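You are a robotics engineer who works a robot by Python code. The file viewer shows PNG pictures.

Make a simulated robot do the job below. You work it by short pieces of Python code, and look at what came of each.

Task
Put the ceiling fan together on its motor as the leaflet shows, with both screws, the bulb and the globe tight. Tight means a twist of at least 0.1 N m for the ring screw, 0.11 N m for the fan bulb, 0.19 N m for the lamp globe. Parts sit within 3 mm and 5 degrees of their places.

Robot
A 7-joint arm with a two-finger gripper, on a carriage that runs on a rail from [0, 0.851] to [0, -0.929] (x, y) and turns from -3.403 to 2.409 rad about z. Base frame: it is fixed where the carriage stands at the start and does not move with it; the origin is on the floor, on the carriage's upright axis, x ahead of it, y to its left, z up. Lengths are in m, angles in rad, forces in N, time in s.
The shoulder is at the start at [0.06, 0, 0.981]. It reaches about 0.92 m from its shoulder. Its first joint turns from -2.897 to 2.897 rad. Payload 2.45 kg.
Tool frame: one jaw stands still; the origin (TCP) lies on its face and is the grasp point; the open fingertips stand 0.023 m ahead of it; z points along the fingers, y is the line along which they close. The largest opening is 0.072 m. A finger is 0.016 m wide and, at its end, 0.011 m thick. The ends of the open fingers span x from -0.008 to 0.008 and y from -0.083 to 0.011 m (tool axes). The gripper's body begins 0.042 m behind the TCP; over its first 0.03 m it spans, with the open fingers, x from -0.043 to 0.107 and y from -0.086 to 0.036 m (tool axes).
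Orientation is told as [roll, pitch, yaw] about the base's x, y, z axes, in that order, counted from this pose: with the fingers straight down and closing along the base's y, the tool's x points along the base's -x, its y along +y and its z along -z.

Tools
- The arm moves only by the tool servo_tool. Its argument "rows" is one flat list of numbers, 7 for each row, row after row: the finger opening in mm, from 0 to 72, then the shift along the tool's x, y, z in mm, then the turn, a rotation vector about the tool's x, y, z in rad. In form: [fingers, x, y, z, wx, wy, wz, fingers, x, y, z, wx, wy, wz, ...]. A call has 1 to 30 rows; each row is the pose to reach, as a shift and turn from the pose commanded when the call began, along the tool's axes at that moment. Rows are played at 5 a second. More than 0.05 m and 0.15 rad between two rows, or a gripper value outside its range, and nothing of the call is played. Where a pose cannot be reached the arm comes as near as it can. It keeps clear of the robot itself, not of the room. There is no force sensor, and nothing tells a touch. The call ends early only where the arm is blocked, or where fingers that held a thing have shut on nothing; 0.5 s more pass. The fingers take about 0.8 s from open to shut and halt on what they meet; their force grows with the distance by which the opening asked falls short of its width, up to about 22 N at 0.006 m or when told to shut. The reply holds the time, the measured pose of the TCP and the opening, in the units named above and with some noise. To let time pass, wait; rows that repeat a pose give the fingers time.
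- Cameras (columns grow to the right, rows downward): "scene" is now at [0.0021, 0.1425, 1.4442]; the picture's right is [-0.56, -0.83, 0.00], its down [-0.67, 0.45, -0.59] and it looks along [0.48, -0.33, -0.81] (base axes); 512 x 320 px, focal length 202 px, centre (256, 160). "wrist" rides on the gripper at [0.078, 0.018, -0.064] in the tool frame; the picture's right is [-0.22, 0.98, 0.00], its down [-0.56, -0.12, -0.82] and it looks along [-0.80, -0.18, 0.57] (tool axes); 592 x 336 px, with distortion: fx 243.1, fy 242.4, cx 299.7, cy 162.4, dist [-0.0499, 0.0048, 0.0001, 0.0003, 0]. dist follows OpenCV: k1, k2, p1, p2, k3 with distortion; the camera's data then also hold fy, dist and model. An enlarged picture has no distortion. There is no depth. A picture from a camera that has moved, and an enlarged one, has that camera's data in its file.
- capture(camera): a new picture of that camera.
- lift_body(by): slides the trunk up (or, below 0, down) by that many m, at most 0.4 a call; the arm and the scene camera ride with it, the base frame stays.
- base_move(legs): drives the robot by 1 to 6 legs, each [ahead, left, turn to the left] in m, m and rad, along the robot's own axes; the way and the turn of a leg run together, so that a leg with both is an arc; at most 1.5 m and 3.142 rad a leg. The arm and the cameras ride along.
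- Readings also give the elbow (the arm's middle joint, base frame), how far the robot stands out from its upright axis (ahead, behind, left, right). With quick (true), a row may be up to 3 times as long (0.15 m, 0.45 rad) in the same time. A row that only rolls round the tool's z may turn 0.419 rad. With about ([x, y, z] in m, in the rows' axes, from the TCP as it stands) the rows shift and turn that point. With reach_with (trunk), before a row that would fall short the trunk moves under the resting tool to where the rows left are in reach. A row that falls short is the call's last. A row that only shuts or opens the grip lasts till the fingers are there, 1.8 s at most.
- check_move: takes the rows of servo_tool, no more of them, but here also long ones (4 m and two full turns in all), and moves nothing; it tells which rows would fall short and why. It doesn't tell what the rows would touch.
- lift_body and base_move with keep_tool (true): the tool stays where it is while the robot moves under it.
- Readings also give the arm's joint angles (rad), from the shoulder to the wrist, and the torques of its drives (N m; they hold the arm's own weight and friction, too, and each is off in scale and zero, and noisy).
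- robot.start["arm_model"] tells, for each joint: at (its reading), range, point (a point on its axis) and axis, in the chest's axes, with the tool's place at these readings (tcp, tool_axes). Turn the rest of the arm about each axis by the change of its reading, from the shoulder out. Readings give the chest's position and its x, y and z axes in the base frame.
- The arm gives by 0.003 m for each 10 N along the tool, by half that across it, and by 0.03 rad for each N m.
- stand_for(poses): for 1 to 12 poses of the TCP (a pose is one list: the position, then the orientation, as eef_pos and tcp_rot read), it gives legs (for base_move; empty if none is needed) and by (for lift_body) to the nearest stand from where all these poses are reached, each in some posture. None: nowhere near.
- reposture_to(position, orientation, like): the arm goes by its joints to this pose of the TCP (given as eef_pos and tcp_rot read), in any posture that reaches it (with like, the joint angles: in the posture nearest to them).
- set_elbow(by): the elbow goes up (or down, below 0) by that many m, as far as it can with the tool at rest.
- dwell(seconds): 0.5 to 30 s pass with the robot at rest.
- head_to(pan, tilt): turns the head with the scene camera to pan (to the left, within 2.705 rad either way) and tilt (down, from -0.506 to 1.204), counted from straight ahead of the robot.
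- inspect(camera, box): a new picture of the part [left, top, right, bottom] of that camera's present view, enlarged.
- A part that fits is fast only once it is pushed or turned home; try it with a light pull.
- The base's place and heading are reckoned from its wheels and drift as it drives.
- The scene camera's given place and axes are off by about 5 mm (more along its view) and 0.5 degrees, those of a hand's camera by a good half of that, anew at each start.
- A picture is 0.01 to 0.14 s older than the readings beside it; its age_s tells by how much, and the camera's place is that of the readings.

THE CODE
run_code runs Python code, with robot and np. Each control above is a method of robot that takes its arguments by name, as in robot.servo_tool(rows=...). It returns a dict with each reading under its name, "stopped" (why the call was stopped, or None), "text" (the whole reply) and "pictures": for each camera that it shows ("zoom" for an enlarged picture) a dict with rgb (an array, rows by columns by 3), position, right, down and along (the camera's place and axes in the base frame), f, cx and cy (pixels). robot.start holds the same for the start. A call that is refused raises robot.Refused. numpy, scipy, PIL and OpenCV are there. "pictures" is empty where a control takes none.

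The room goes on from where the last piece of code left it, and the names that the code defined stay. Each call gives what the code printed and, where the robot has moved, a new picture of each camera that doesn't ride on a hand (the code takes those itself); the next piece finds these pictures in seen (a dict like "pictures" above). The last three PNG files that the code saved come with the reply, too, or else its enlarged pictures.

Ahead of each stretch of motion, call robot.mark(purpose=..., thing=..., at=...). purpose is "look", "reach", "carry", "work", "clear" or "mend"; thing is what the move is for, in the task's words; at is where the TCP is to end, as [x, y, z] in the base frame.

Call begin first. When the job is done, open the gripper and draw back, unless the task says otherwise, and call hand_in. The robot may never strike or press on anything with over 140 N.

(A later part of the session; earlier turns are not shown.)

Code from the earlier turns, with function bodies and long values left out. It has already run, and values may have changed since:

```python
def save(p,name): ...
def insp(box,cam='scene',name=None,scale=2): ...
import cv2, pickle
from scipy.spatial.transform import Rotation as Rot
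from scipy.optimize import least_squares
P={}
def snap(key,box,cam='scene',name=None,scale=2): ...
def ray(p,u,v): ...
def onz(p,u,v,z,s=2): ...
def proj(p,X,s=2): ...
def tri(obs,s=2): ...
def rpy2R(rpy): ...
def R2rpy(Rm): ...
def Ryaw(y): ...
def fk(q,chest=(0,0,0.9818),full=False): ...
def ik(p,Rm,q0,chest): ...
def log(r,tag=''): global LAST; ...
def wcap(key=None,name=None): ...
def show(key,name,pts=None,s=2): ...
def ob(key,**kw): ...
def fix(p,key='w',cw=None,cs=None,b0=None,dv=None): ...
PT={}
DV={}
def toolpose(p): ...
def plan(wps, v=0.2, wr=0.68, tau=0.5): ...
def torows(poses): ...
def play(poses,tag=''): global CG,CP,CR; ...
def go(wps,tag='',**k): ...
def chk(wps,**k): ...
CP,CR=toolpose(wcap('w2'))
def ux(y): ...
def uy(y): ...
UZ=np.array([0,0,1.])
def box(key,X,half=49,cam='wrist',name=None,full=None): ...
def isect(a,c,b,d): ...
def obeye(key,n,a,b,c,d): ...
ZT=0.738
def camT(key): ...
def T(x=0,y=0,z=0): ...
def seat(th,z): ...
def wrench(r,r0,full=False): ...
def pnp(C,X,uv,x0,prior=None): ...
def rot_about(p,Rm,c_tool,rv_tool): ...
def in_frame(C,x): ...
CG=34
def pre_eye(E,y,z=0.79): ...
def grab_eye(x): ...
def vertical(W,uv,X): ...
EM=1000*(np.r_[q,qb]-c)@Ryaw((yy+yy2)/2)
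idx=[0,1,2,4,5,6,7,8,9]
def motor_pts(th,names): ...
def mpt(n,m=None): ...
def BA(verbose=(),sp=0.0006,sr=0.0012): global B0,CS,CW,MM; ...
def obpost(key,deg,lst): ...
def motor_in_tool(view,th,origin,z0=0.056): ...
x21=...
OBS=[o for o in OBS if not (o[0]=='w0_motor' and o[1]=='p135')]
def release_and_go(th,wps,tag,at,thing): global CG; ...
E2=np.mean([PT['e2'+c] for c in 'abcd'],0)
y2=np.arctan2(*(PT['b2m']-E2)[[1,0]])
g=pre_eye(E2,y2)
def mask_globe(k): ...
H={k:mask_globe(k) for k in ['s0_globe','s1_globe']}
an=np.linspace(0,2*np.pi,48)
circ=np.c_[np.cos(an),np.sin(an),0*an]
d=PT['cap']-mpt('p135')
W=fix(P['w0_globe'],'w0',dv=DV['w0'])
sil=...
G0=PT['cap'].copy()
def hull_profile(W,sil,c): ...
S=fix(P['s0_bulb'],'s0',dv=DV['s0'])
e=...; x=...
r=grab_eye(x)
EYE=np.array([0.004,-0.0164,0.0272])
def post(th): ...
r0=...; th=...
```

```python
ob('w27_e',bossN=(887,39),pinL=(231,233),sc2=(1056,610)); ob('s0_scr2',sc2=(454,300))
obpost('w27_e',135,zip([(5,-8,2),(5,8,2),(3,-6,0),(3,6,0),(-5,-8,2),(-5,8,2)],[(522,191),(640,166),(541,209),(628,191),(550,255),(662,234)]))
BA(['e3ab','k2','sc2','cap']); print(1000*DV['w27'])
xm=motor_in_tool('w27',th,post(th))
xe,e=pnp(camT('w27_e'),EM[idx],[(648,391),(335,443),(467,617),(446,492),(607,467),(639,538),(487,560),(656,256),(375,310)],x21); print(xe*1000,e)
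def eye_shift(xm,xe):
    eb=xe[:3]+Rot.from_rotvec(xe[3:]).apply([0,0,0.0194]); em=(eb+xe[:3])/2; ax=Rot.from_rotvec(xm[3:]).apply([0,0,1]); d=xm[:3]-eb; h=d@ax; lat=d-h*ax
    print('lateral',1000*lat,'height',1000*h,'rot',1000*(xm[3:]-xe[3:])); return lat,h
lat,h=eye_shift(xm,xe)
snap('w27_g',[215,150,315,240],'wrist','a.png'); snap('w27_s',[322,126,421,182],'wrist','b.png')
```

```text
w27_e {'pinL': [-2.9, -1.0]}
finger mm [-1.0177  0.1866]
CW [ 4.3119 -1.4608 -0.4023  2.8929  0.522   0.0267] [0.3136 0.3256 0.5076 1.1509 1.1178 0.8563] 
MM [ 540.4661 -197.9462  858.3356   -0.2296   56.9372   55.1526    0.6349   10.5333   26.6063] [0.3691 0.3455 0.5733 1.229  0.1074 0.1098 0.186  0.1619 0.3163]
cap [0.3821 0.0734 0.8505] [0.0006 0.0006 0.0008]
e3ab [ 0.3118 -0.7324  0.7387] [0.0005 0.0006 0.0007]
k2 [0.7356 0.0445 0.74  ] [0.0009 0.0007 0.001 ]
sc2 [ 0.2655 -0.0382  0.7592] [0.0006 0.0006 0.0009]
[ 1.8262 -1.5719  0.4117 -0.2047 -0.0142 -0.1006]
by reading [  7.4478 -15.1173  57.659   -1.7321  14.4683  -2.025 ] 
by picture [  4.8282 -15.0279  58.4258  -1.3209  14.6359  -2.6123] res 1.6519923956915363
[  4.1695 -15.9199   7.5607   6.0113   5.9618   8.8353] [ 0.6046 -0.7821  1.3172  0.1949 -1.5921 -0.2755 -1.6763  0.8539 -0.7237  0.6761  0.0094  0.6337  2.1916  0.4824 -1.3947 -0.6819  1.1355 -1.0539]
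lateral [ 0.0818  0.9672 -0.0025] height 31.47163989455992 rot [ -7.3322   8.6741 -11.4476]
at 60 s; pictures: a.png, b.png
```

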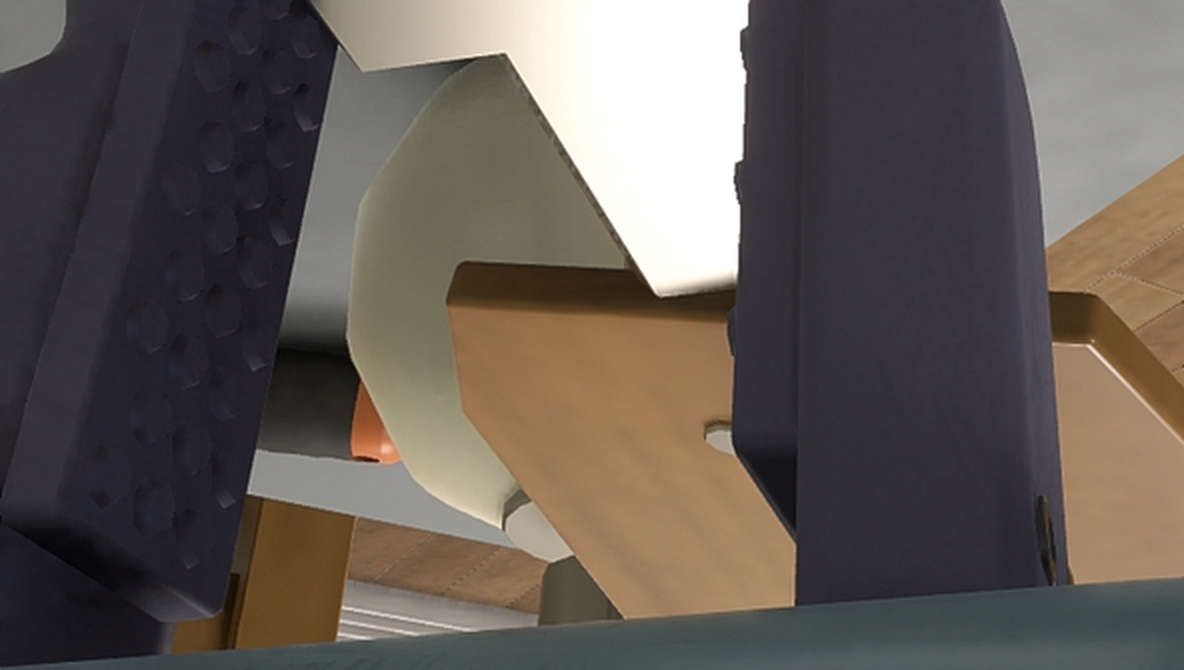

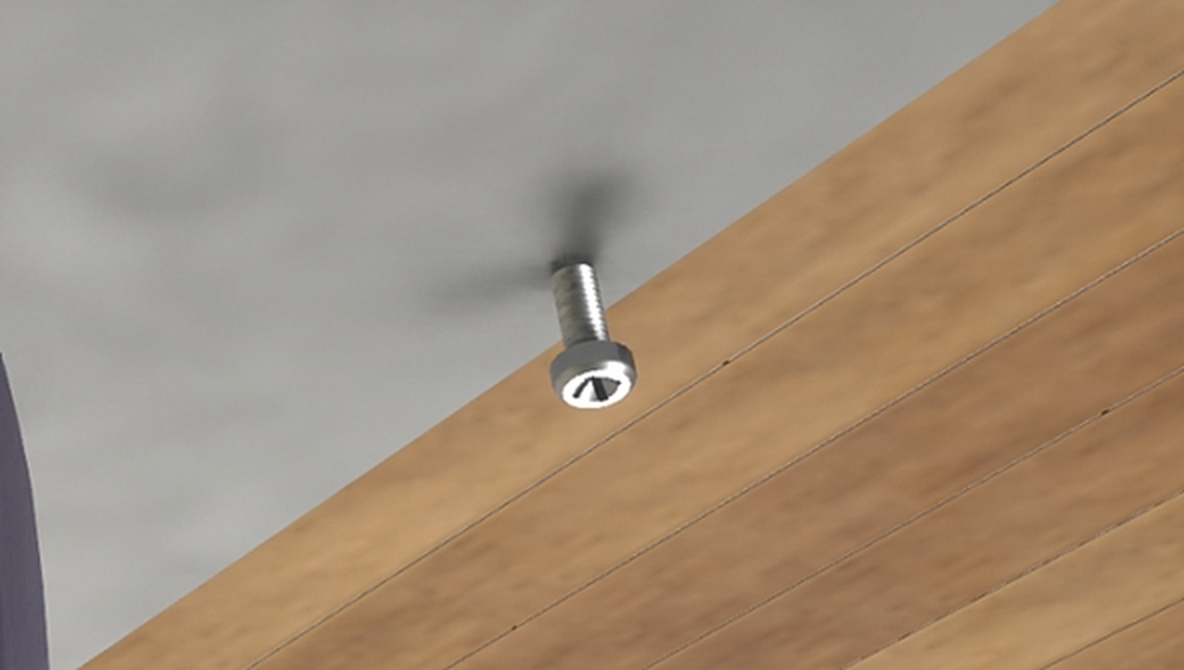

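```python
OBS=[o for o in OBS if not(o[0]=='w27_e' and o[1]=='sc2')]; ob('w27_s',sc2=(596,390))
p1=T(0.1,1.1,0); robot.mark(purpose='carry',thing='fan blade',at=(p1-0.0495*UZ).tolist())
go([(p1-0.020*UZ,None,0,0.05),(p1-0.0505*UZ,None,0,0.025)],'ins2',tau=0.3); print(wrench(LAST,r0))
wcap('w28'); snap('w28_e',[120,40,400,200],'wrist','a.png'); snap('s28_g',[35,205,125,280],'scene','b.png'); snap('s28_m',[100,115,190,185],'scene','c.png')
```

```text
ins2[10] t 62.6 pos [0.4866, -0.1677, 0.8662] rot [-0.003, -0.02, 2.36] g 0.0317 stop None
   q [0.016, 0.517, 0.656, 1.848, -0.651, 1.059, -1.85] tau [1.81, -15.87, 1.22, -6.32, -0.24, 0.21, -0.08]
   err mm [-0.3791  1.5879  1.4132] mrad [6.5311 1.5462 2.7476] | eef err [-0.0631  1.1342  0.9152]
[-0.3576 -3.159  -0.4477]
at 63 s; pictures: scene, a.png, b.png, c.png
```

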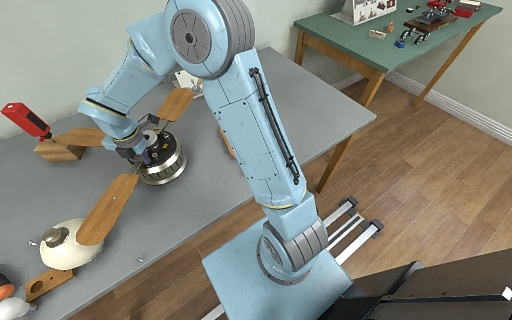

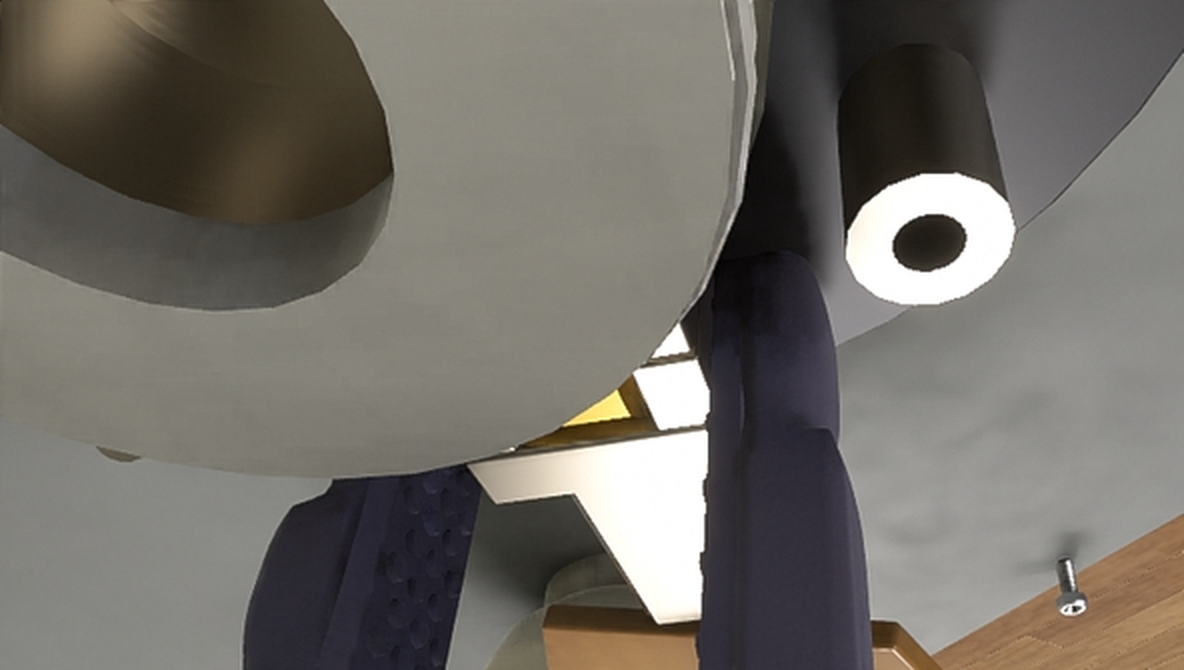

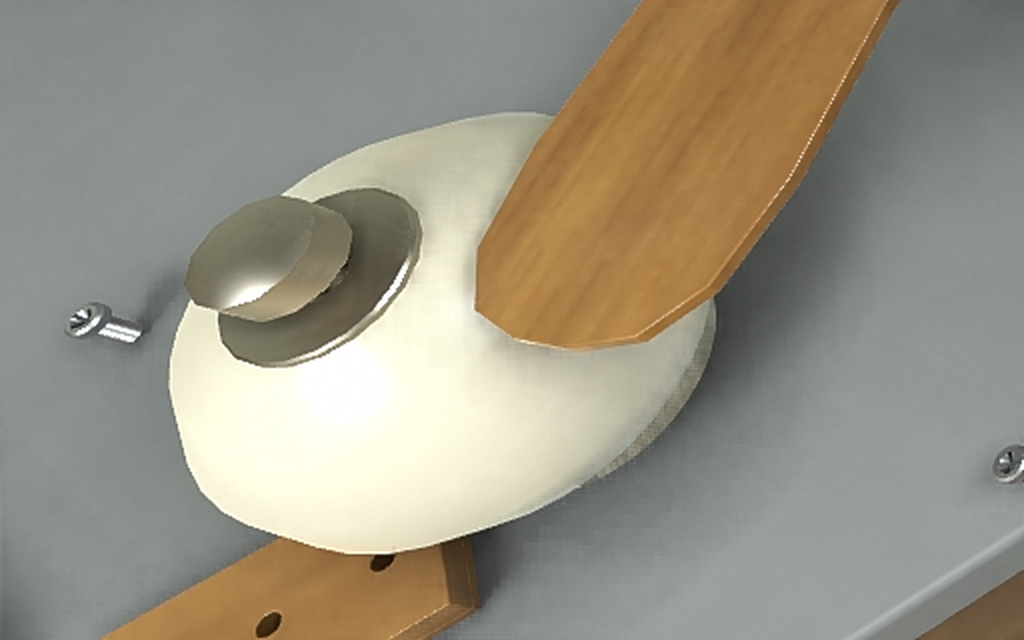

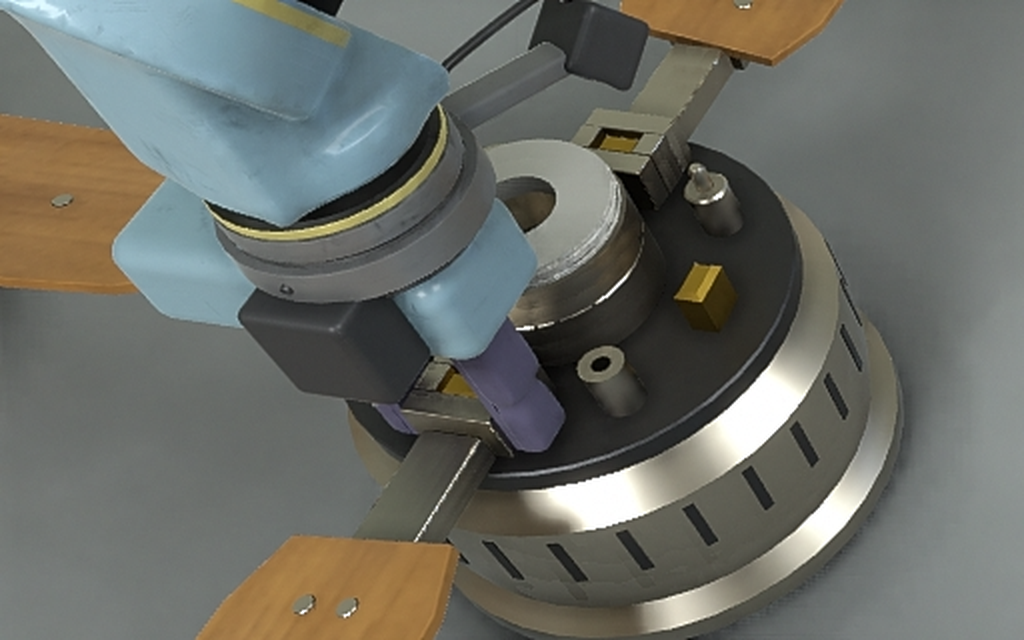

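```python
ob('w28_e',bossN=(929,242),sc2=(1073,606))
W=fix(P['w25'],'w25'); l=onz(W,1081,335,0.7568); r_=onz(W,1036,330,0.7538); m=onz(W,974,397,0.7553); mid=(l+r_)/2
W0=fix(P['w0_b1'],'w0',dv=DV['w0']); E1=np.mean([onz(W0,*uv,0.758) for uv in [(658,128),(502,124),(497,260),(652,264)]],0)
y1=np.arctan2(*(m-E1)[[1,0]]); print(E1,y1,mid-0.0855*ux(y1),np.arctan2(*(m-mid)[[1,0]]))
g=pre_eye(E1,y1)
pz=CP.copy()
robot.mark(purpose='clear',thing='fan blade',at=(pz+0.06*UZ).tolist())
pl,Rl=rot_about(pz-0.001*UZ,CR,[0.004,-0.016,0.018],[0,0.012,0])
play([(pl,Rl,26),(pl+0.0007*UZ,Rl,30),(pl+0.001*UZ,Rl,34),(pl+0.001*UZ+0.001*uy(th),Rl,38)],'open')
snap('s29_g',[35,205,125,280],'scene')
robot.mark(purpose='reach',thing='fan blade',at=pre_eye(E1,y1,0.765).tolist())
wp=[(pz+0.002*uy(th)+0.003*UZ,None,38,0.03),(pz+0.0025*uy(th)+0.065*UZ,None,38,0.15),(g+0.14*UZ+[0.02,0.04,0],Ryaw(0.25),46),(g+0.04*UZ,Ryaw(y1),46),(g,None,46,0.12)]
chk(wp,v=0.23,tau=0.4); go(wp,'pre1',v=0.23,tau=0.4)
wcap('w30'); snap('w30_e',[170,40,350,142],'wrist','b.png'); snap('s30_g',[35,205,125,280],'scene','a.png')
```

```text
[ 0.3386 -0.4349  0.758 ] -0.24797633881672287 [ 0.3383 -0.4352  0.7553] -0.24078800378599005
open[4] t 63.9 pos [0.4855, -0.1703, 0.8653] rot [0.001, -0.004, 2.354] g 0.0375 stop None
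   q [0.007, 0.51, 0.646, 1.857, -0.663, 1.056, -1.833] tau [1.0, -15.81, 2.08, -6.76, 0.05, -0.09, -0.09]
   err mm [ 0.0134 -0.5565  0.4048] mrad [ 0.0562  0.1049 -3.0925] | eef err [-0.3029 -0.9117  0.0613]
26 rows; every row is in reach
pre1[26] t 69.6 pos [0.3489, -0.4154, 0.7901] rot [0.002, 0.005, -0.243] g 0.0468 stop None
   q [0.258, 0.269, 0.161, 2.52, -0.218, 0.422, 0.126] tau [0.81, -10.16, -0.45, -3.63, -0.11, -0.07, -0.06]
   err mm [ 1.1408 -0.0068 -0.4358] mrad [2.759  4.702  4.3619] | eef err [1.5274 1.0792 0.1   ]
at 70 s; pictures: scene, b.png, a.png
```

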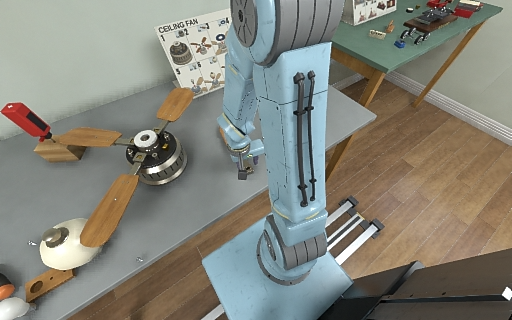

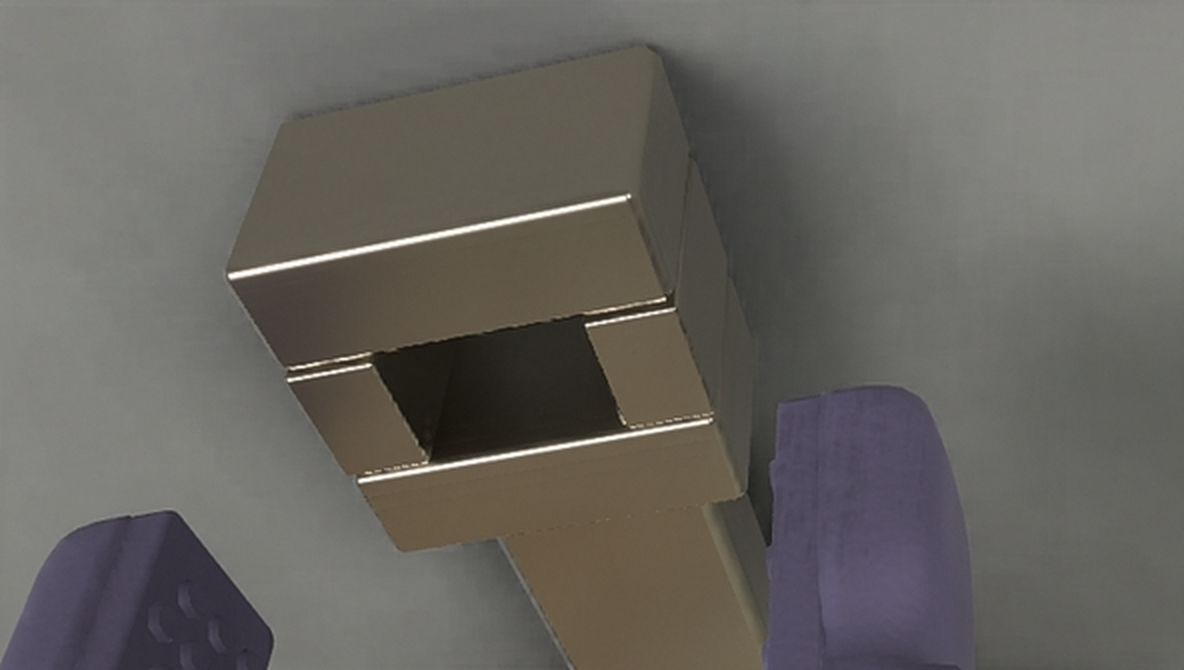

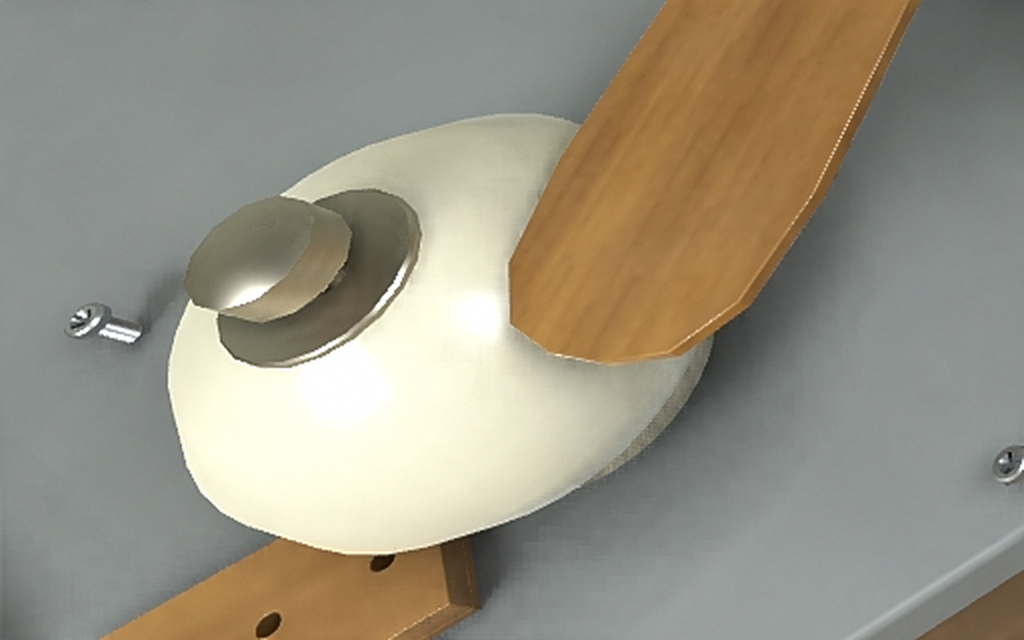

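```python
x,e=pnp(camT('w30_e'),EM[idx],[(630,196),(226,277),(401,553),(371,353),(583,315),(628,428),(431,463),(644,44),(280,123)],[0.004,-0.02,0.031,0,0,0],prior=[1,1,1,0.003,0.003,0.02]); print(x*1000,e)
x[2]-=0.001
r=grab_eye(x)
if 0.028<r['grip_width']<0.034:
    th=-3*np.pi/4; Rt=Ryaw(th)
    tgt=post(th)-Rt@EYE
    robot.mark(purpose='carry',thing='fan blade',at=(tgt-0.018*UZ).tolist())
    st=tgt+0.03*UZ-[0.0003,0,-0.0005]
    wp=[(CP+0.04*UZ,None,0,0.12),(CP+0.3*(st-CP)*[1,1,0]+0.175*UZ,Ryaw(-0.75),0),(st+0.03*UZ,Rt,0),(st,None,0,0.08)]
    if 'every row' in chk(wp,v=0.22):
        go(wp,'carry1',v=0.22,tau=0.6); r0=LAST
        wcap('w31','b.png'); snap('w31_e',[150,20,380,172],'wrist','c.png')
```

```text
[  5.6873 -22.3049  32.5865   5.8601  -0.5251   7.2422] [ 0.3884  0.1838  0.7615  0.0958  0.4629 -0.1183 -1.8438  1.7096 -2.6168  0.6068  0.2377 -0.4813 -0.0964 -0.9175  1.6005 -1.0934  1.2052 -0.131   0.0017
 -0.0023  0.0016  1.9534 -0.175   0.3621]
gap 6.004878597851814 dz 25.086463788183533 dx 1.6872987722924098
grab[6] t 71.5 pos [0.3445, -0.4188, 0.765] rot [-0.001, 0.004, -0.249] g 0.0316 stop None
   q [0.234, 0.34, 0.117, 2.553, -0.225, 0.295, 0.185] tau [1.08, -11.1, 0.25, -2.94, 0.07, 0.11, -0.13]
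   err mm [-0.0505  0.6466  0.5591] mrad [ 1.1998  2.5708 -0.9958] | eef err [-0.0085  2.1169  0.0865]
22 rows; every row is in reach
carry1[23] t 76.6 pos [0.5099, -0.2513, 0.9167] rot [-0.005, -0.001, -2.358] g 0.0316 stop None
   q [-0.197, 0.36, 0.115, 1.805, -0.358, 1.15, 2.36] tau [0.96, -15.88, -0.19, -7.27, 0.14, 0.03, -0.04]
   err mm [-0.5505 -1.2769  1.0841] mrad [ 1.9343  4.4421 -1.2937] | eef err [-0.0265  0.061   0.6644]
at 77 s; pictures: scene, b.png, c.png
```

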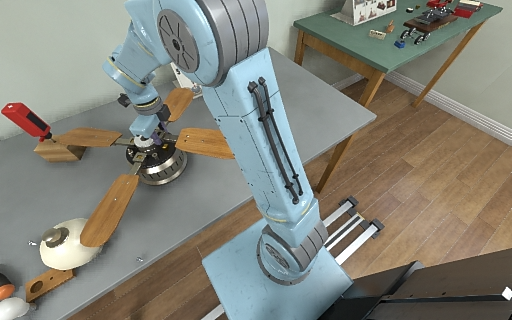

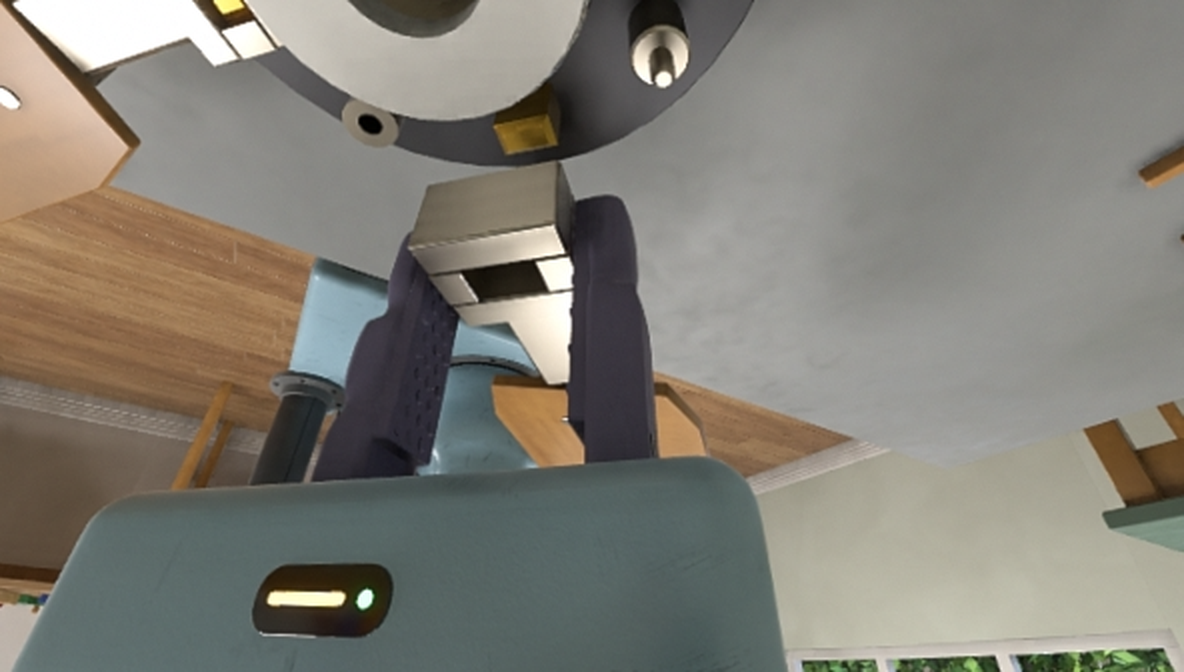

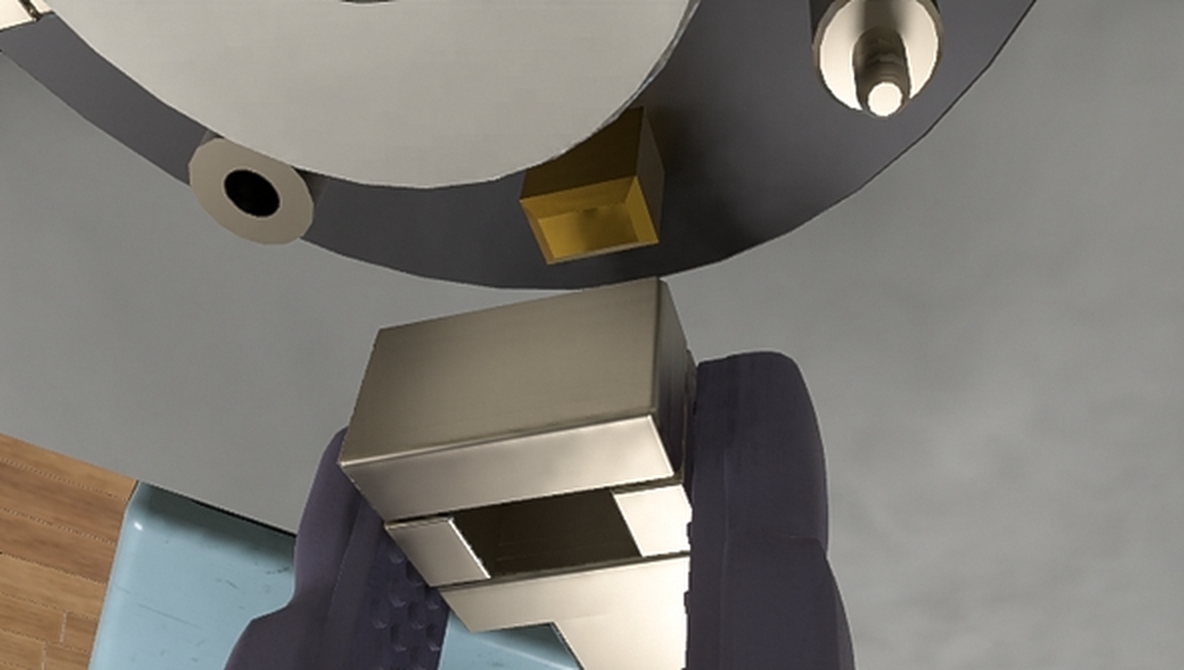

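```python
ob('w31_e',bossN=(251,192),pinR=(884,99))
obpost('w31_e',-135,zip([(5,-8,2),(5,8,2),(3,-6,0),(3,6,0),(-5,-8,2),(-5,8,2)],[(519,201),(637,176),(538,219),(625,201),(547,264),(658,243)]))
BA(['e3ab','k2','sc2','cap']); print(1000*DV['w31'])
snap('w31_c',[110,0,310,75],'wrist')
xm=motor_in_tool('w31',th,post(th))
xe,e=pnp(camT('w31_e'),EM[idx],[(651,413),(340,464),(471,633),(451,510),(610,487),(641,556),(491,578),(660,276),(378,329)],x21); print(xe*1000,e)
lat,h=eye_shift(xm,xe)
assert np.linalg.norm(lat)<0.005
p1=T(lat[0]*1000,lat[1]*1000+0.1,0); robot.mark(purpose='carry',thing='fan blade',at=(p1-(h+0.018)*UZ).tolist())
go([(p1-0.020*UZ,None,0,0.05),(p1-(h+0.0195)*UZ,None,0,0.025)],'ins1',tau=0.3); print(wrench(LAST,r0))
wcap('w32'); snap('w32_e',[120,40,400,200],'wrist','a.png'); snap('s32_m',[110,110,200,180],'scene','c.png')
```

```text
w27_e {'pinL': [-3.6, -1.1]}
finger mm [-0.9447  0.3218]
CW [ 4.2836 -1.4866 -0.7585  3.0409  0.3211 -0.0466] [0.2657 0.3289 0.3959 1.1423 1.0702 0.837 ] 
MM [ 540.086  -198.0487  858.4914   -0.565    56.9186   55.1673    0.6061   10.603    26.6297] [0.2694 0.2721 0.5027 1.1842 0.1046 0.1055 0.1701 0.155  0.315 ]
cap [0.3818 0.0733 0.8506] [0.0005 0.0005 0.0008]
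e3ab [ 0.3116 -0.7324  0.7388] [0.0004 0.0006 0.0006]
k2 [0.7354 0.0445 0.74  ] [0.0008 0.0007 0.0009]
sc2 [ 0.2652 -0.0381  0.7595] [0.0005 0.0005 0.0007]
[ 0.6355  1.4171 -0.2977  0.418  -0.0469  0.1474]
by reading [  5.2307 -16.6585  58.6947  -4.5083   1.7746  -0.7287] 
by picture [  3.8561 -16.041   58.3928  -4.7653   1.7847  -0.1677] res 1.2615567363230866
[  3.0126 -15.9406   6.1016   5.3971   7.5321   7.843 ] [ 0.9383 -0.7489  1.0422 -0.0709 -1.9505 -0.4849 -2.6222  2.1033 -0.352   0.5331  1.1002  0.4851  1.8707 -0.1883 -2.3694 -0.6107  2.2181 -1.0454]
lateral [ 0.6383 -0.1529 -0.0004] height 32.89285524498531 rot [-10.1624  -5.7474  -8.0107]
ins1[10] t 78.7 pos [0.5116, -0.2511, 0.8647] rot [-0.005, -0.003, -2.357] g 0.0316 stop None
   q [-0.209, 0.428, 0.103, 1.878, -0.314, 0.983, 2.419] tau [0.97, -14.83, -0.18, -6.36, 0.18, -0.07, -0.05]
   err mm [-0.2315  1.1127  1.5565] mrad [3.4135 5.0725 0.4273] | eef err [ 1.2596 -0.2278  1.0573]
[ 0.3158  0.2557 -3.2381]
at 79 s; pictures: scene, a.png, c.png
```

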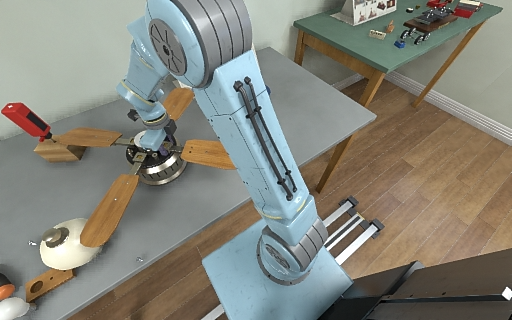

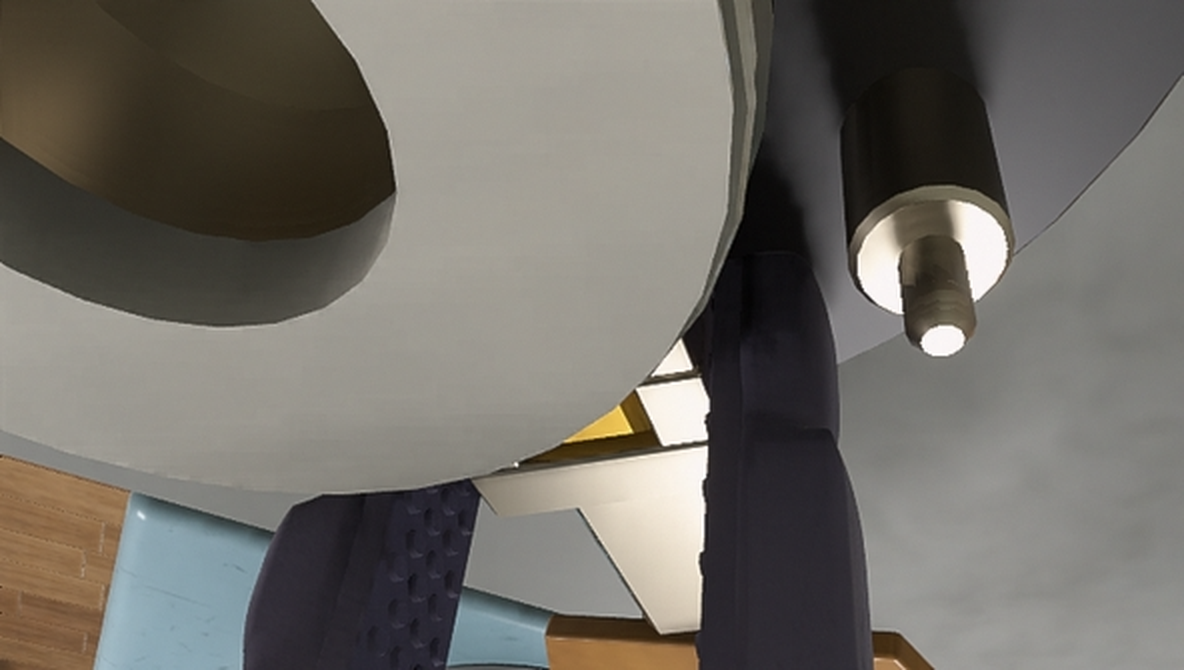

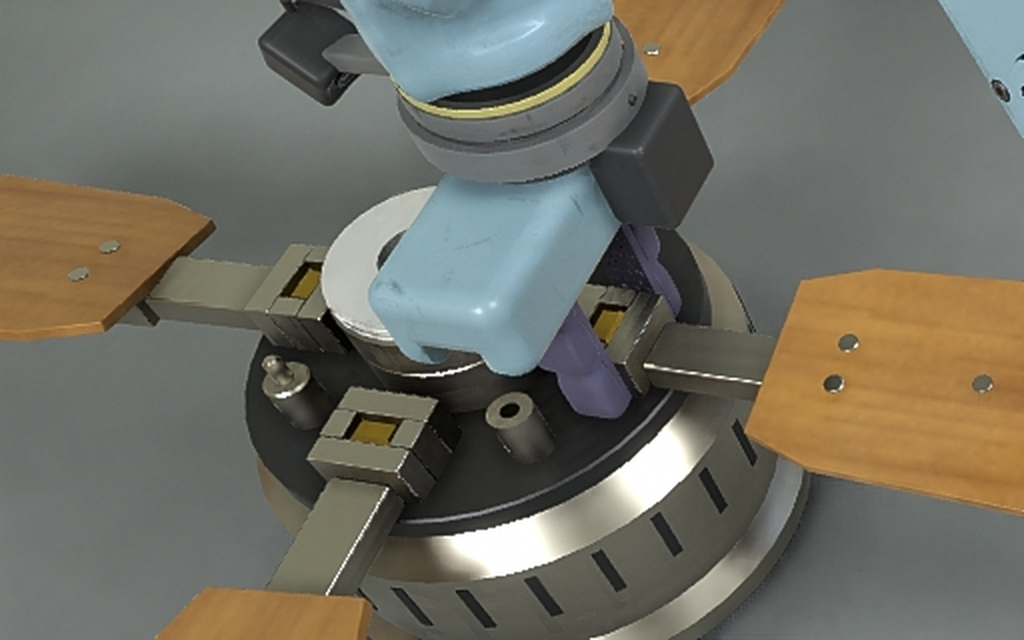

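```python
from scipy.ndimage import map_coordinates, gaussian_filter
ob('w32_e',pinR=(942,341))
def cam(k): return fix(P[k],k,dv=DV.get(k.split('_')[0]))
def edges(C,X,Xn,rng=6,minc=8,chan=None,sign=0):
    img=gaussian_filter(C['rgb'].astype(float),(0.7,0.7,0)); H,Wd=img.shape[:2]
    uv=proj(C,X,1); n=proj(C,Xn,1)-uv
    t=np.roll(uv,-1,0)-np.roll(uv,1,0); nn=np.c_[t[:,1],-t[:,0]]; nn/=np.linalg.norm(nn,axis=1)[:,None]; nn*=np.sign((nn*n).sum(1))[:,None]
    s=np.arange(-rng,rng+.01,0.25); out=[]
    for p,d in zip(uv,nn):
        q=p+s[:,None]*d
        if q.min()<2 or q[:,0].max()>Wd-2 or q[:,1].max()>H-2: continue
        v=np.stack([map_coordinates(img[...,c],[q[:,1]-.5,q[:,0]-.5],order=1) for c in range(3)],1)
        dv=(v[4:]-v[:-4]); g=np.linalg.norm(dv,axis=1) if chan is None else (dv@chan*sign if sign else abs(dv@chan)); i=g.argmax()
        if g[i]<minc or i<2 or i>len(g)-3: continue
        w_=g[i-2:i+3]-g[i-2:i+3].min()+1e-6; out.append(p+d*(s[2:-2][i-2:i+3]@w_/w_.sum()))
    return np.array(out)
def circ3(c,r,n=UZ,a0=0,a1=2*np.pi,N=120):
    a=np.linspace(a0,a1,N,endpoint=False); e1=np.cross([0,1,0],n); e1/=np.linalg.norm(e1); e2=np.cross(n,e1)
    return c+r*(np.cos(a)[:,None]*e1+np.sin(a)[:,None]*e2)
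def onplane(C,uv,c,n):
    out=[]
    for u,v in uv:
        o,d=ray(C,u,v); out.append(o+d*((c-o)@n)/(d@n))
    return np.array(out)
def fitcirc(C,c,r,n=UZ,rng=6,fixr=False,a0=0,a1=2*np.pi,**k):
    c=np.array(c,float); e1=np.cross([0,1,0],n); e1/=np.linalg.norm(e1); e2=np.cross(n,e1)
    for rg in (rng,min(rng,3)):
        uv=edges(C,circ3(c,r,n,a0,a1),circ3(c,r*1.01,n,a0,a1),rg,**k); X=onplane(C,uv,c,n)
        s=least_squares(lambda x:1000*(np.linalg.norm(X-c-x[0]*e1-x[1]*e2,axis=1)-(r if fixr else x[2])),[0,0,r],x_scale=0.001,loss='cauchy',f_scale=0.15)
        c=c+s.x[0]*e1+s.x[1]*e2; r=r if fixr else s.x[2]
    return c,r,len(uv),float(np.median(abs(s.fun))),uv
for k in ['s1_motor','s10_m','s0_motor','w18_e','w18_p','w21_e','w27_e','w31_e']:
    for r_ in (0.0335,0.0137):
        try: print(k,*fitcirc(cam(k),mpt('sock'),r_,rng=5 if k[0]=='s' else 12)[:4])
        except Exception as ex: print(k,'-')
RH=np.array([PT['r%d'%i] for i in (1,2,3,4)]); RC=RH.mean(0); RN=np.cross(RH[0]-RH[2],RH[1]-RH[3]); RN/=np.linalg.norm(RN)*np.sign(RN[2]); print(RH,RC,RN,np.degrees(np.arccos(RN[2])),np.linalg.norm(RH-RC,axis=1))
C=cam('w1_ring')
print('outer',fitcirc(C,RC,0.079,RN,a0=-1.5,a1=1.5)[:4]); print('inner',fitcirc(C,RC,0.035,RN,a0=1.6,a1=4.6)[:4])
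for h in RH: print('hole',fitcirc(C,h,0.0035,RN,rng=2.5)[:4])
print([np.linalg.norm(onplane(C,[np.array(uv)/2],RC,RN)[0]-RC) for uv in [(222,365),(813,355),(379,372),(644,368),(520,536),(520,295),(510,452),(520,190)]])
for t in (0.005,0.006,0.007): print(t,[np.linalg.norm(onplane(C,[np.array(uv)/2],RC-t*RN,RN)[0]-RC+t*RN) for uv in [(520,174),(510,437)]])
C=cam('w32_e'); print('pin d',np.linalg.norm(onz(C,903,318,mpt('pinR')[2]-0.002)-onz(C,976,322,mpt('pinR')[2]-0.002)),np.linalg.norm(onz(C,919,343,mpt('pinR')[2])-onz(C,966,339,mpt('pinR')[2])))
print('boss',fitcirc(cam('w27_e'),mpt('bossN'),0.0032)[:4],fitcirc(cam('w27_e'),mpt('bossN'),0.0075)[:4])
```

```text
s1_motor [ 0.5383 -0.1981  0.8851] 0.03286600190701958 111 0.26549799104452765
s1_motor [ 0.5399 -0.198   0.8851] 0.01398465812176346 120 0.062495972630933344
s10_m [ 0.5378 -0.1981  0.8851] 0.03297270507651588 113 0.28832039277697924
s10_m [ 0.5396 -0.1981  0.8851] 0.013972867885885093 120 0.06866255502830948
s0_motor [ 0.5384 -0.1965  0.8851] 0.03286902395598238 111 0.2530757201738912
s0_motor [ 0.54   -0.1976  0.8851] 0.013946959044964496 120 0.08865796479838074
w18_e [ 0.539  -0.1978  0.8851] 0.0321381368936883 53 0.06465744030524634
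w18_e [ 0.5399 -0.1979  0.8851] 0.013995870147411719 65 0.024360289585868486
w18_p [ 0.5413 -0.1964  0.8851] 0.03379692749642225 7 0.10618453104713904
w18_p [ 0.5399 -0.1979  0.8851] 0.014008328638717723 69 0.025536430517576064
w21_e [ 0.5399 -0.1971  0.8851] 0.032049204924154 42 0.0726692304788834
w21_e -
w27_e [ 0.5401 -0.199   0.8851] 0.03204919566362098 40 0.062268727217436315
w27_e -
w31_e [ 0.5412 -0.198   0.8851] 0.03197711728655782 41 0.052216304065509644
w31_e -
[[ 0.6785 -0.6638  0.7606]
 [ 0.6436 -0.7359  0.7516]
 [ 0.7164 -0.7708  0.7473]
 [ 0.7512 -0.6987  0.7565]] [ 0.6974 -0.7173  0.754 ] [-0.0021 -0.1242  0.9923] 7.136911269290502 [0.0572 0.057  0.0572 0.0569]
outer (array([ 0.6974, -0.7175,  0.754 ]), np.float64(0.07614055119334719), 118, 0.08539138157173665)
inner (array([ 0.6974, -0.7172,  0.754 ]), np.float64(0.034403387912317965), 118, 0.08967834725601143)
hole (array([ 0.6786, -0.6637,  0.7606]), np.float64(0.0033703517850315417), 120, 0.05341976403345333)
hole (array([ 0.6436, -0.7359,  0.7516]), np.float64(0.0034050696400534375), 120, 0.06488701597767775)
hole (array([ 0.7166, -0.7708,  0.7473]), np.float64(0.003398620787422532), 120, 0.04188338123058848)
hole (array([ 0.7514, -0.6986,  0.7565]), np.float64(0.003400248956675936), 120, 0.06558434973311035)
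[np.float64(0.07596546776753312), np.float64(0.07608305549776324), np.float64(0.03436973373907223), np.float64(0.03412012845285048), np.float64(0.07574662662416545), np.float64(0.03504281303991374), np.float64(0.034169963549177784), np.float64(0.07612434495568607)]
0.005 [np.float64(0.07626991736250674), np.float64(0.03406002972646115)]
0.006 [np.float64(0.07511029959719619), np.float64(0.035450325900253064)]
0.007 [np.float64(0.07395071666364672), np.float64(0.03684062769364799)]
pin d 0.006333232673686775 0.003947655985097569
boss (array([ 0.483 , -0.198 ,  0.8591]), np.float64(0.003266970760594108), 115, 0.01886789762878087) (array([ 0.483 , -0.1979,  0.8591]), np.float64(0.007460183612163049), 79, 0.03136679504914686)
at 79 s; pictures: none, as the robot has not moved
```

```python
def axis_dist(C,uv,c):
    o,d=ray(C,uv[0]/2,uv[1]/2); t=((c-o)[:2]@d[:2])/(d[:2]@d[:2]); X=o+t*d; return round(1000*np.linalg.norm((X-c)[:2]),2),round(X[2],4)
print([axis_dist(cam('s10_m'),uv,mpt('sock')) for uv in [(660,308),(688,362),(712,408),(462,462),(482,497)]])
print([axis_dist(cam('w0_motor'),uv,mpt('sock')) for uv in [(517,520),(722,462),(737,500),(530,565)]])
ar=np.radians(89.5); er=ux(ar)-RN*(ux(ar)@RN); er/=np.linalg.norm(er)
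RR=np.c_[np.cross(er,-RN),er,-RN]; print(R2rpy(RR))
gr=RC+0.076*er+(0.023-0.0038)*RN
pre=gr+0.004*er+0.022*RN
th=-3*np.pi/4
wps=[(np.array([0.58,-0.46,0.945]),Ryaw(-1.2),50),(pre+0.07*UZ-0.02*ux(0),RR,54),(pre,None,54,0.12)]
t=chk([(CP+0.065*UZ,None,38)]+wps+[(gr,None,54)])
print(ik(gr,RR,[0.4,1,0,1,-0.3,1.2,-0.7],(0,-0.378,0.882)))
if 'every row' in t:
    release_and_go(th,wps,'prering',gr,'ring')
    wcap('w33','a.png'); snap('w33_r',[60,20,380,210],'wrist','b.png'); snap('s33_m',[110,120,200,185],'scene','c.png')
```

```text
[(np.float64(33.71), np.float64(0.8807)), (np.float64(32.86), np.float64(0.8576)), (np.float64(32.15), np.float64(0.8368)), (np.float64(34.15), np.float64(0.862)), (np.float64(35.52), np.float64(0.8469))]
[(np.float64(33.08), np.float64(0.8599)), (np.float64(33.51), np.float64(0.865)), (np.float64(33.07), np.float64(0.8817)), (np.float64(33.62), np.float64(0.8805))]
[ 0.1246 -0.001  -0.0087]
26 rows; every row is in reach
(array([ 0.4269,  1.1089,  0.0048,  0.783 , -0.3409,  1.549 , -0.9044]), np.float64(1.7411872313735673e-05))
open[1] t 79.3 pos [0.5103, -0.2513, 0.864] rot [-0.005, -0.003, -2.358] g 0.0376 stop None
   q [-0.209, 0.429, 0.103, 1.88, -0.312, 0.979, 2.421] tau [0.84, -15.94, -0.07, -6.98, 0.13, 0.12, -0.11]
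   err mm [-0.0924  0.0602  0.3895] mrad [ 1.7131  4.4861 -1.8825] | eef err [-0.0404 -0.4278  0.3573]
26 rows; every row is in reach
prering[26] t 84.9 pos [0.6996, -0.6424, 0.8019] rot [0.125, 0.008, -0.012] g 0.0535 stop None
   q [0.545, 1.122, 0.426, 0.75, -0.757, 1.63, -0.768] tau [0.86, -26.55, 1.93, -7.55, 0.01, 0.01, -0.07]
   err mm [ 1.3152  0.4759 -2.9889] mrad [-0.2125  3.0602 -4.3997] | eef err [ 1.5831  0.6545 -2.9327]
at 85 s; pictures: scene, a.png, b.png, c.png
```

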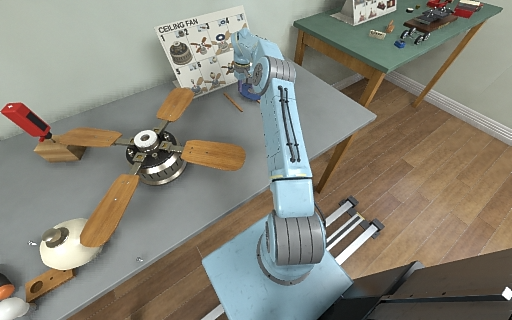

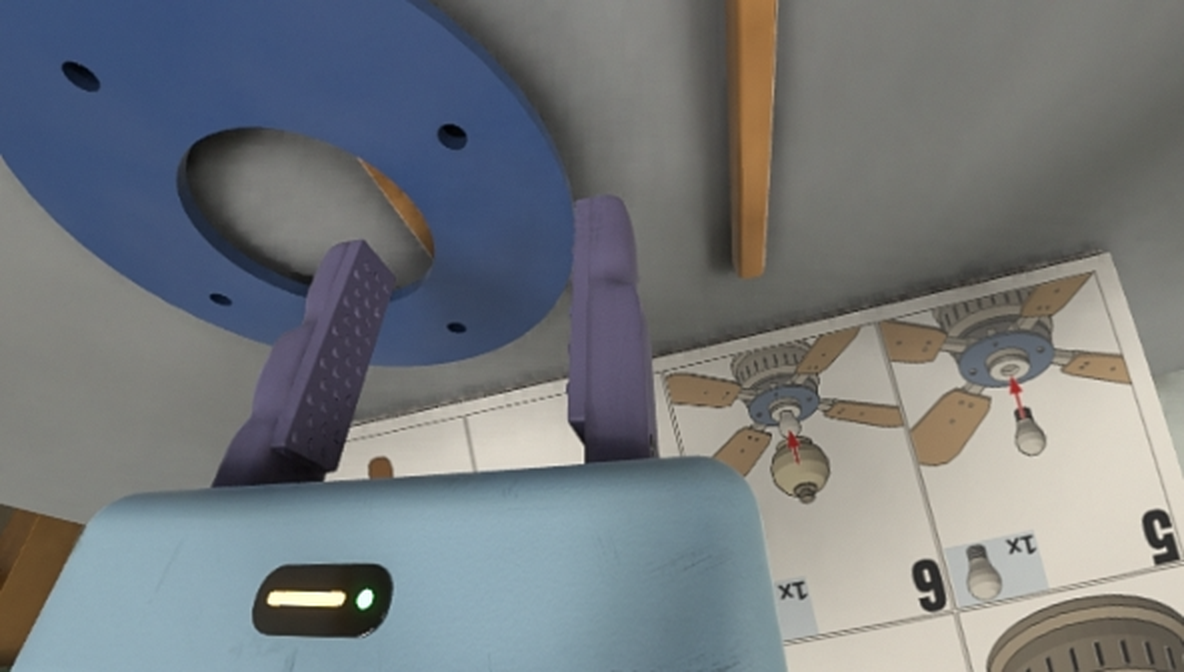

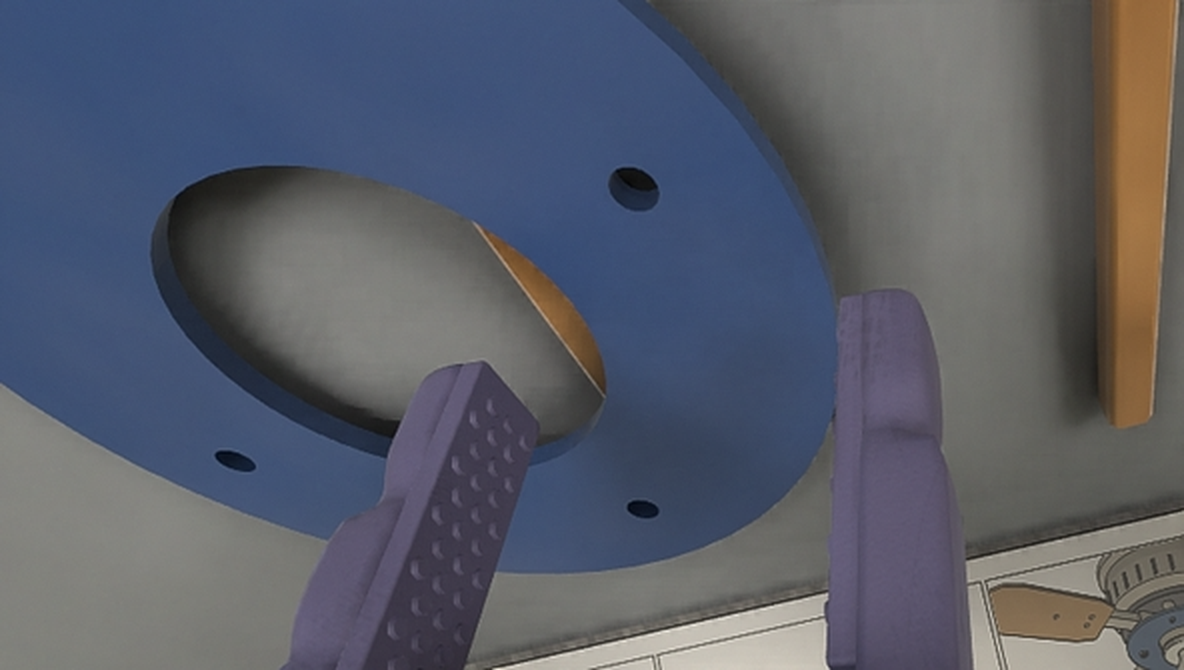

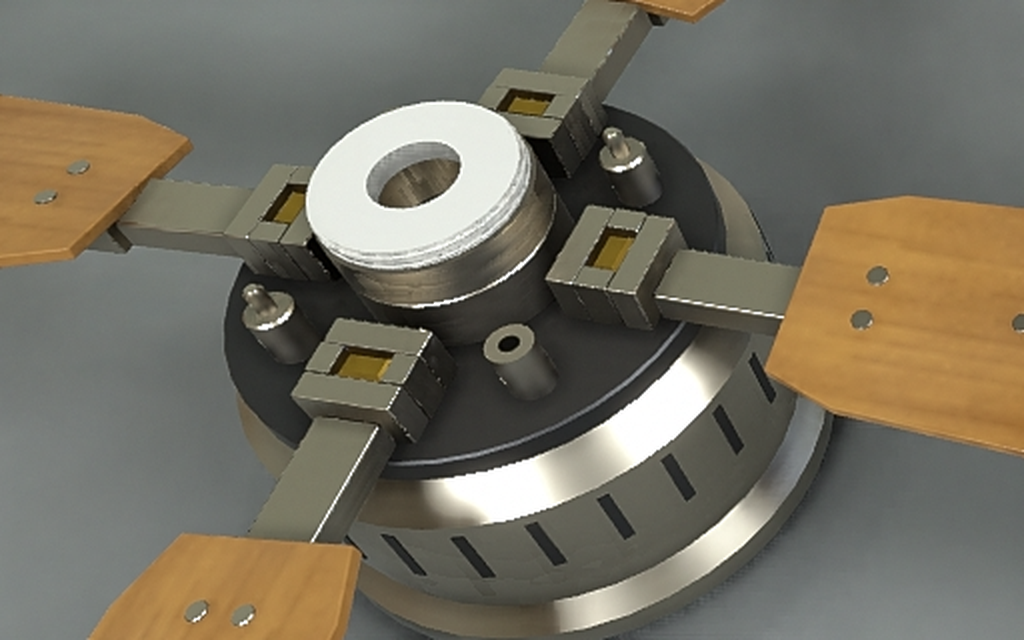

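```python
snap('w33_h',[0,10,110,72],'wrist')
RHM=np.array([(0,57,0),(57,0,0),(0,-57,0),(-57,0,0)],float)
def ring_pose(keys,x0,rng=5):
    x=np.array(x0,float)
    for it,rg in enumerate((rng,2.5)):
        L=[]
        for k in keys:
            C=in_frame(camT(k),x)
            for h in RHM/1000:
                uv=proj(C,h,1)[0]
                if not(12<uv[0]<580 and 10<uv[1]<326): continue
                try: c,r_,n,md,_=fitcirc(C,h,0.0034,UZ,rng=rg,fixr=True,minc=4)
                except Exception: continue
                if n>60 and md<0.25: L.append((k,h,proj(C,c)[0],md))
        f=lambda y:np.r_[np.ravel([proj(camT(k),Rot.from_rotvec(y[3:]).apply(h)+y[:3])[0]-uv for k,h,uv,_ in L]),(y[3:]-x0[3:])/0.05]
        s=least_squares(f,x,x_scale=0.001); x=s.x
    n=Rot.from_rotvec(x[3:]).apply([0,0,1]); print('ring',1000*x[:3],'normal',n,'turn',np.degrees(x[5]),len(L),'res',np.abs(s.fun).max().round(2)); return x
x,e=pnp(camT('w33'),RHM,[(452,137),(81,76),(220,299),(457,328)],[0,-0.08,0.04,0,0,-0.34]); print(x,e)
xr=ring_pose(['w33_r','w33_h'],x)
n=Rot.from_rotvec(xr[3:]).apply([0,0,1])
for y in (0.0343,0.076): print('top z at',y,1000*(xr[2]-n[1]/n[2]*y))
```

```text
[ 0.0016 -0.0799  0.0378  0.0043 -0.0033 -0.3456] [ 0.2209 -0.0305 -0.1488 -0.0764  0.5025  0.175  -0.6271 -0.0191]
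ring [  1.6218 -79.6957  37.3982] normal [-0.0043 -0.0031  1.    ] turn -19.89486390012573 4 res 0.42
top z at 0.0343 37.503465628197596
top z at 0.076 37.63143737304234
at 85 s; pictures: 273_zoom.png
```

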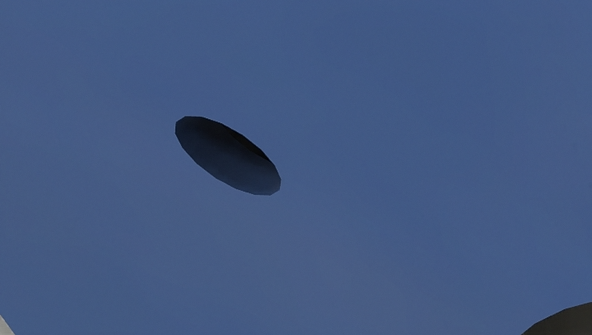

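```python
robot.mark(purpose='reach',thing='ring',at=T(1.6,-3,18.5).tolist()); r0=LAST
go([(T(1.6,-0.3,12),None,52,0.04),(T(1.6,-1.5,18.5),None,49,0.025)],'downring',tau=0.3); print(wrench(LAST,r0))
wcap('w34'); snap('w34_r',[30,30,350,220],'wrist','b.png'); snap('w34_h',[0,25,110,87],'wrist')
xr=ring_pose(['w34_r','w34_h'],xr-[0.0016,-0.0015,0.0185,0,0,0],rng=8)
```

```text
downring[5] t 86.3 pos [0.6959, -0.6428, 0.7849] rot [0.125, 0.006, -0.012] g 0.0492 stop None
   q [0.557, 1.126, 0.429, 0.798, -0.742, 1.569, -0.737] tau [1.26, -26.05, 1.93, -7.74, -0.01, 0.12, -0.12]
   err mm [-0.7785 -0.202  -1.931 ] mrad [ 0.1251  4.1276 -4.1012] | eef err [-0.5428 -0.5692 -1.3881]
[-0.6447 -0.0325  0.1791]
ring [ -1.4265 -77.9298  21.4012] normal [-0.0045 -0.0054  1.    ] turn -19.88635774630617 5 res 0.51
at 86 s; pictures: scene, b.png
```

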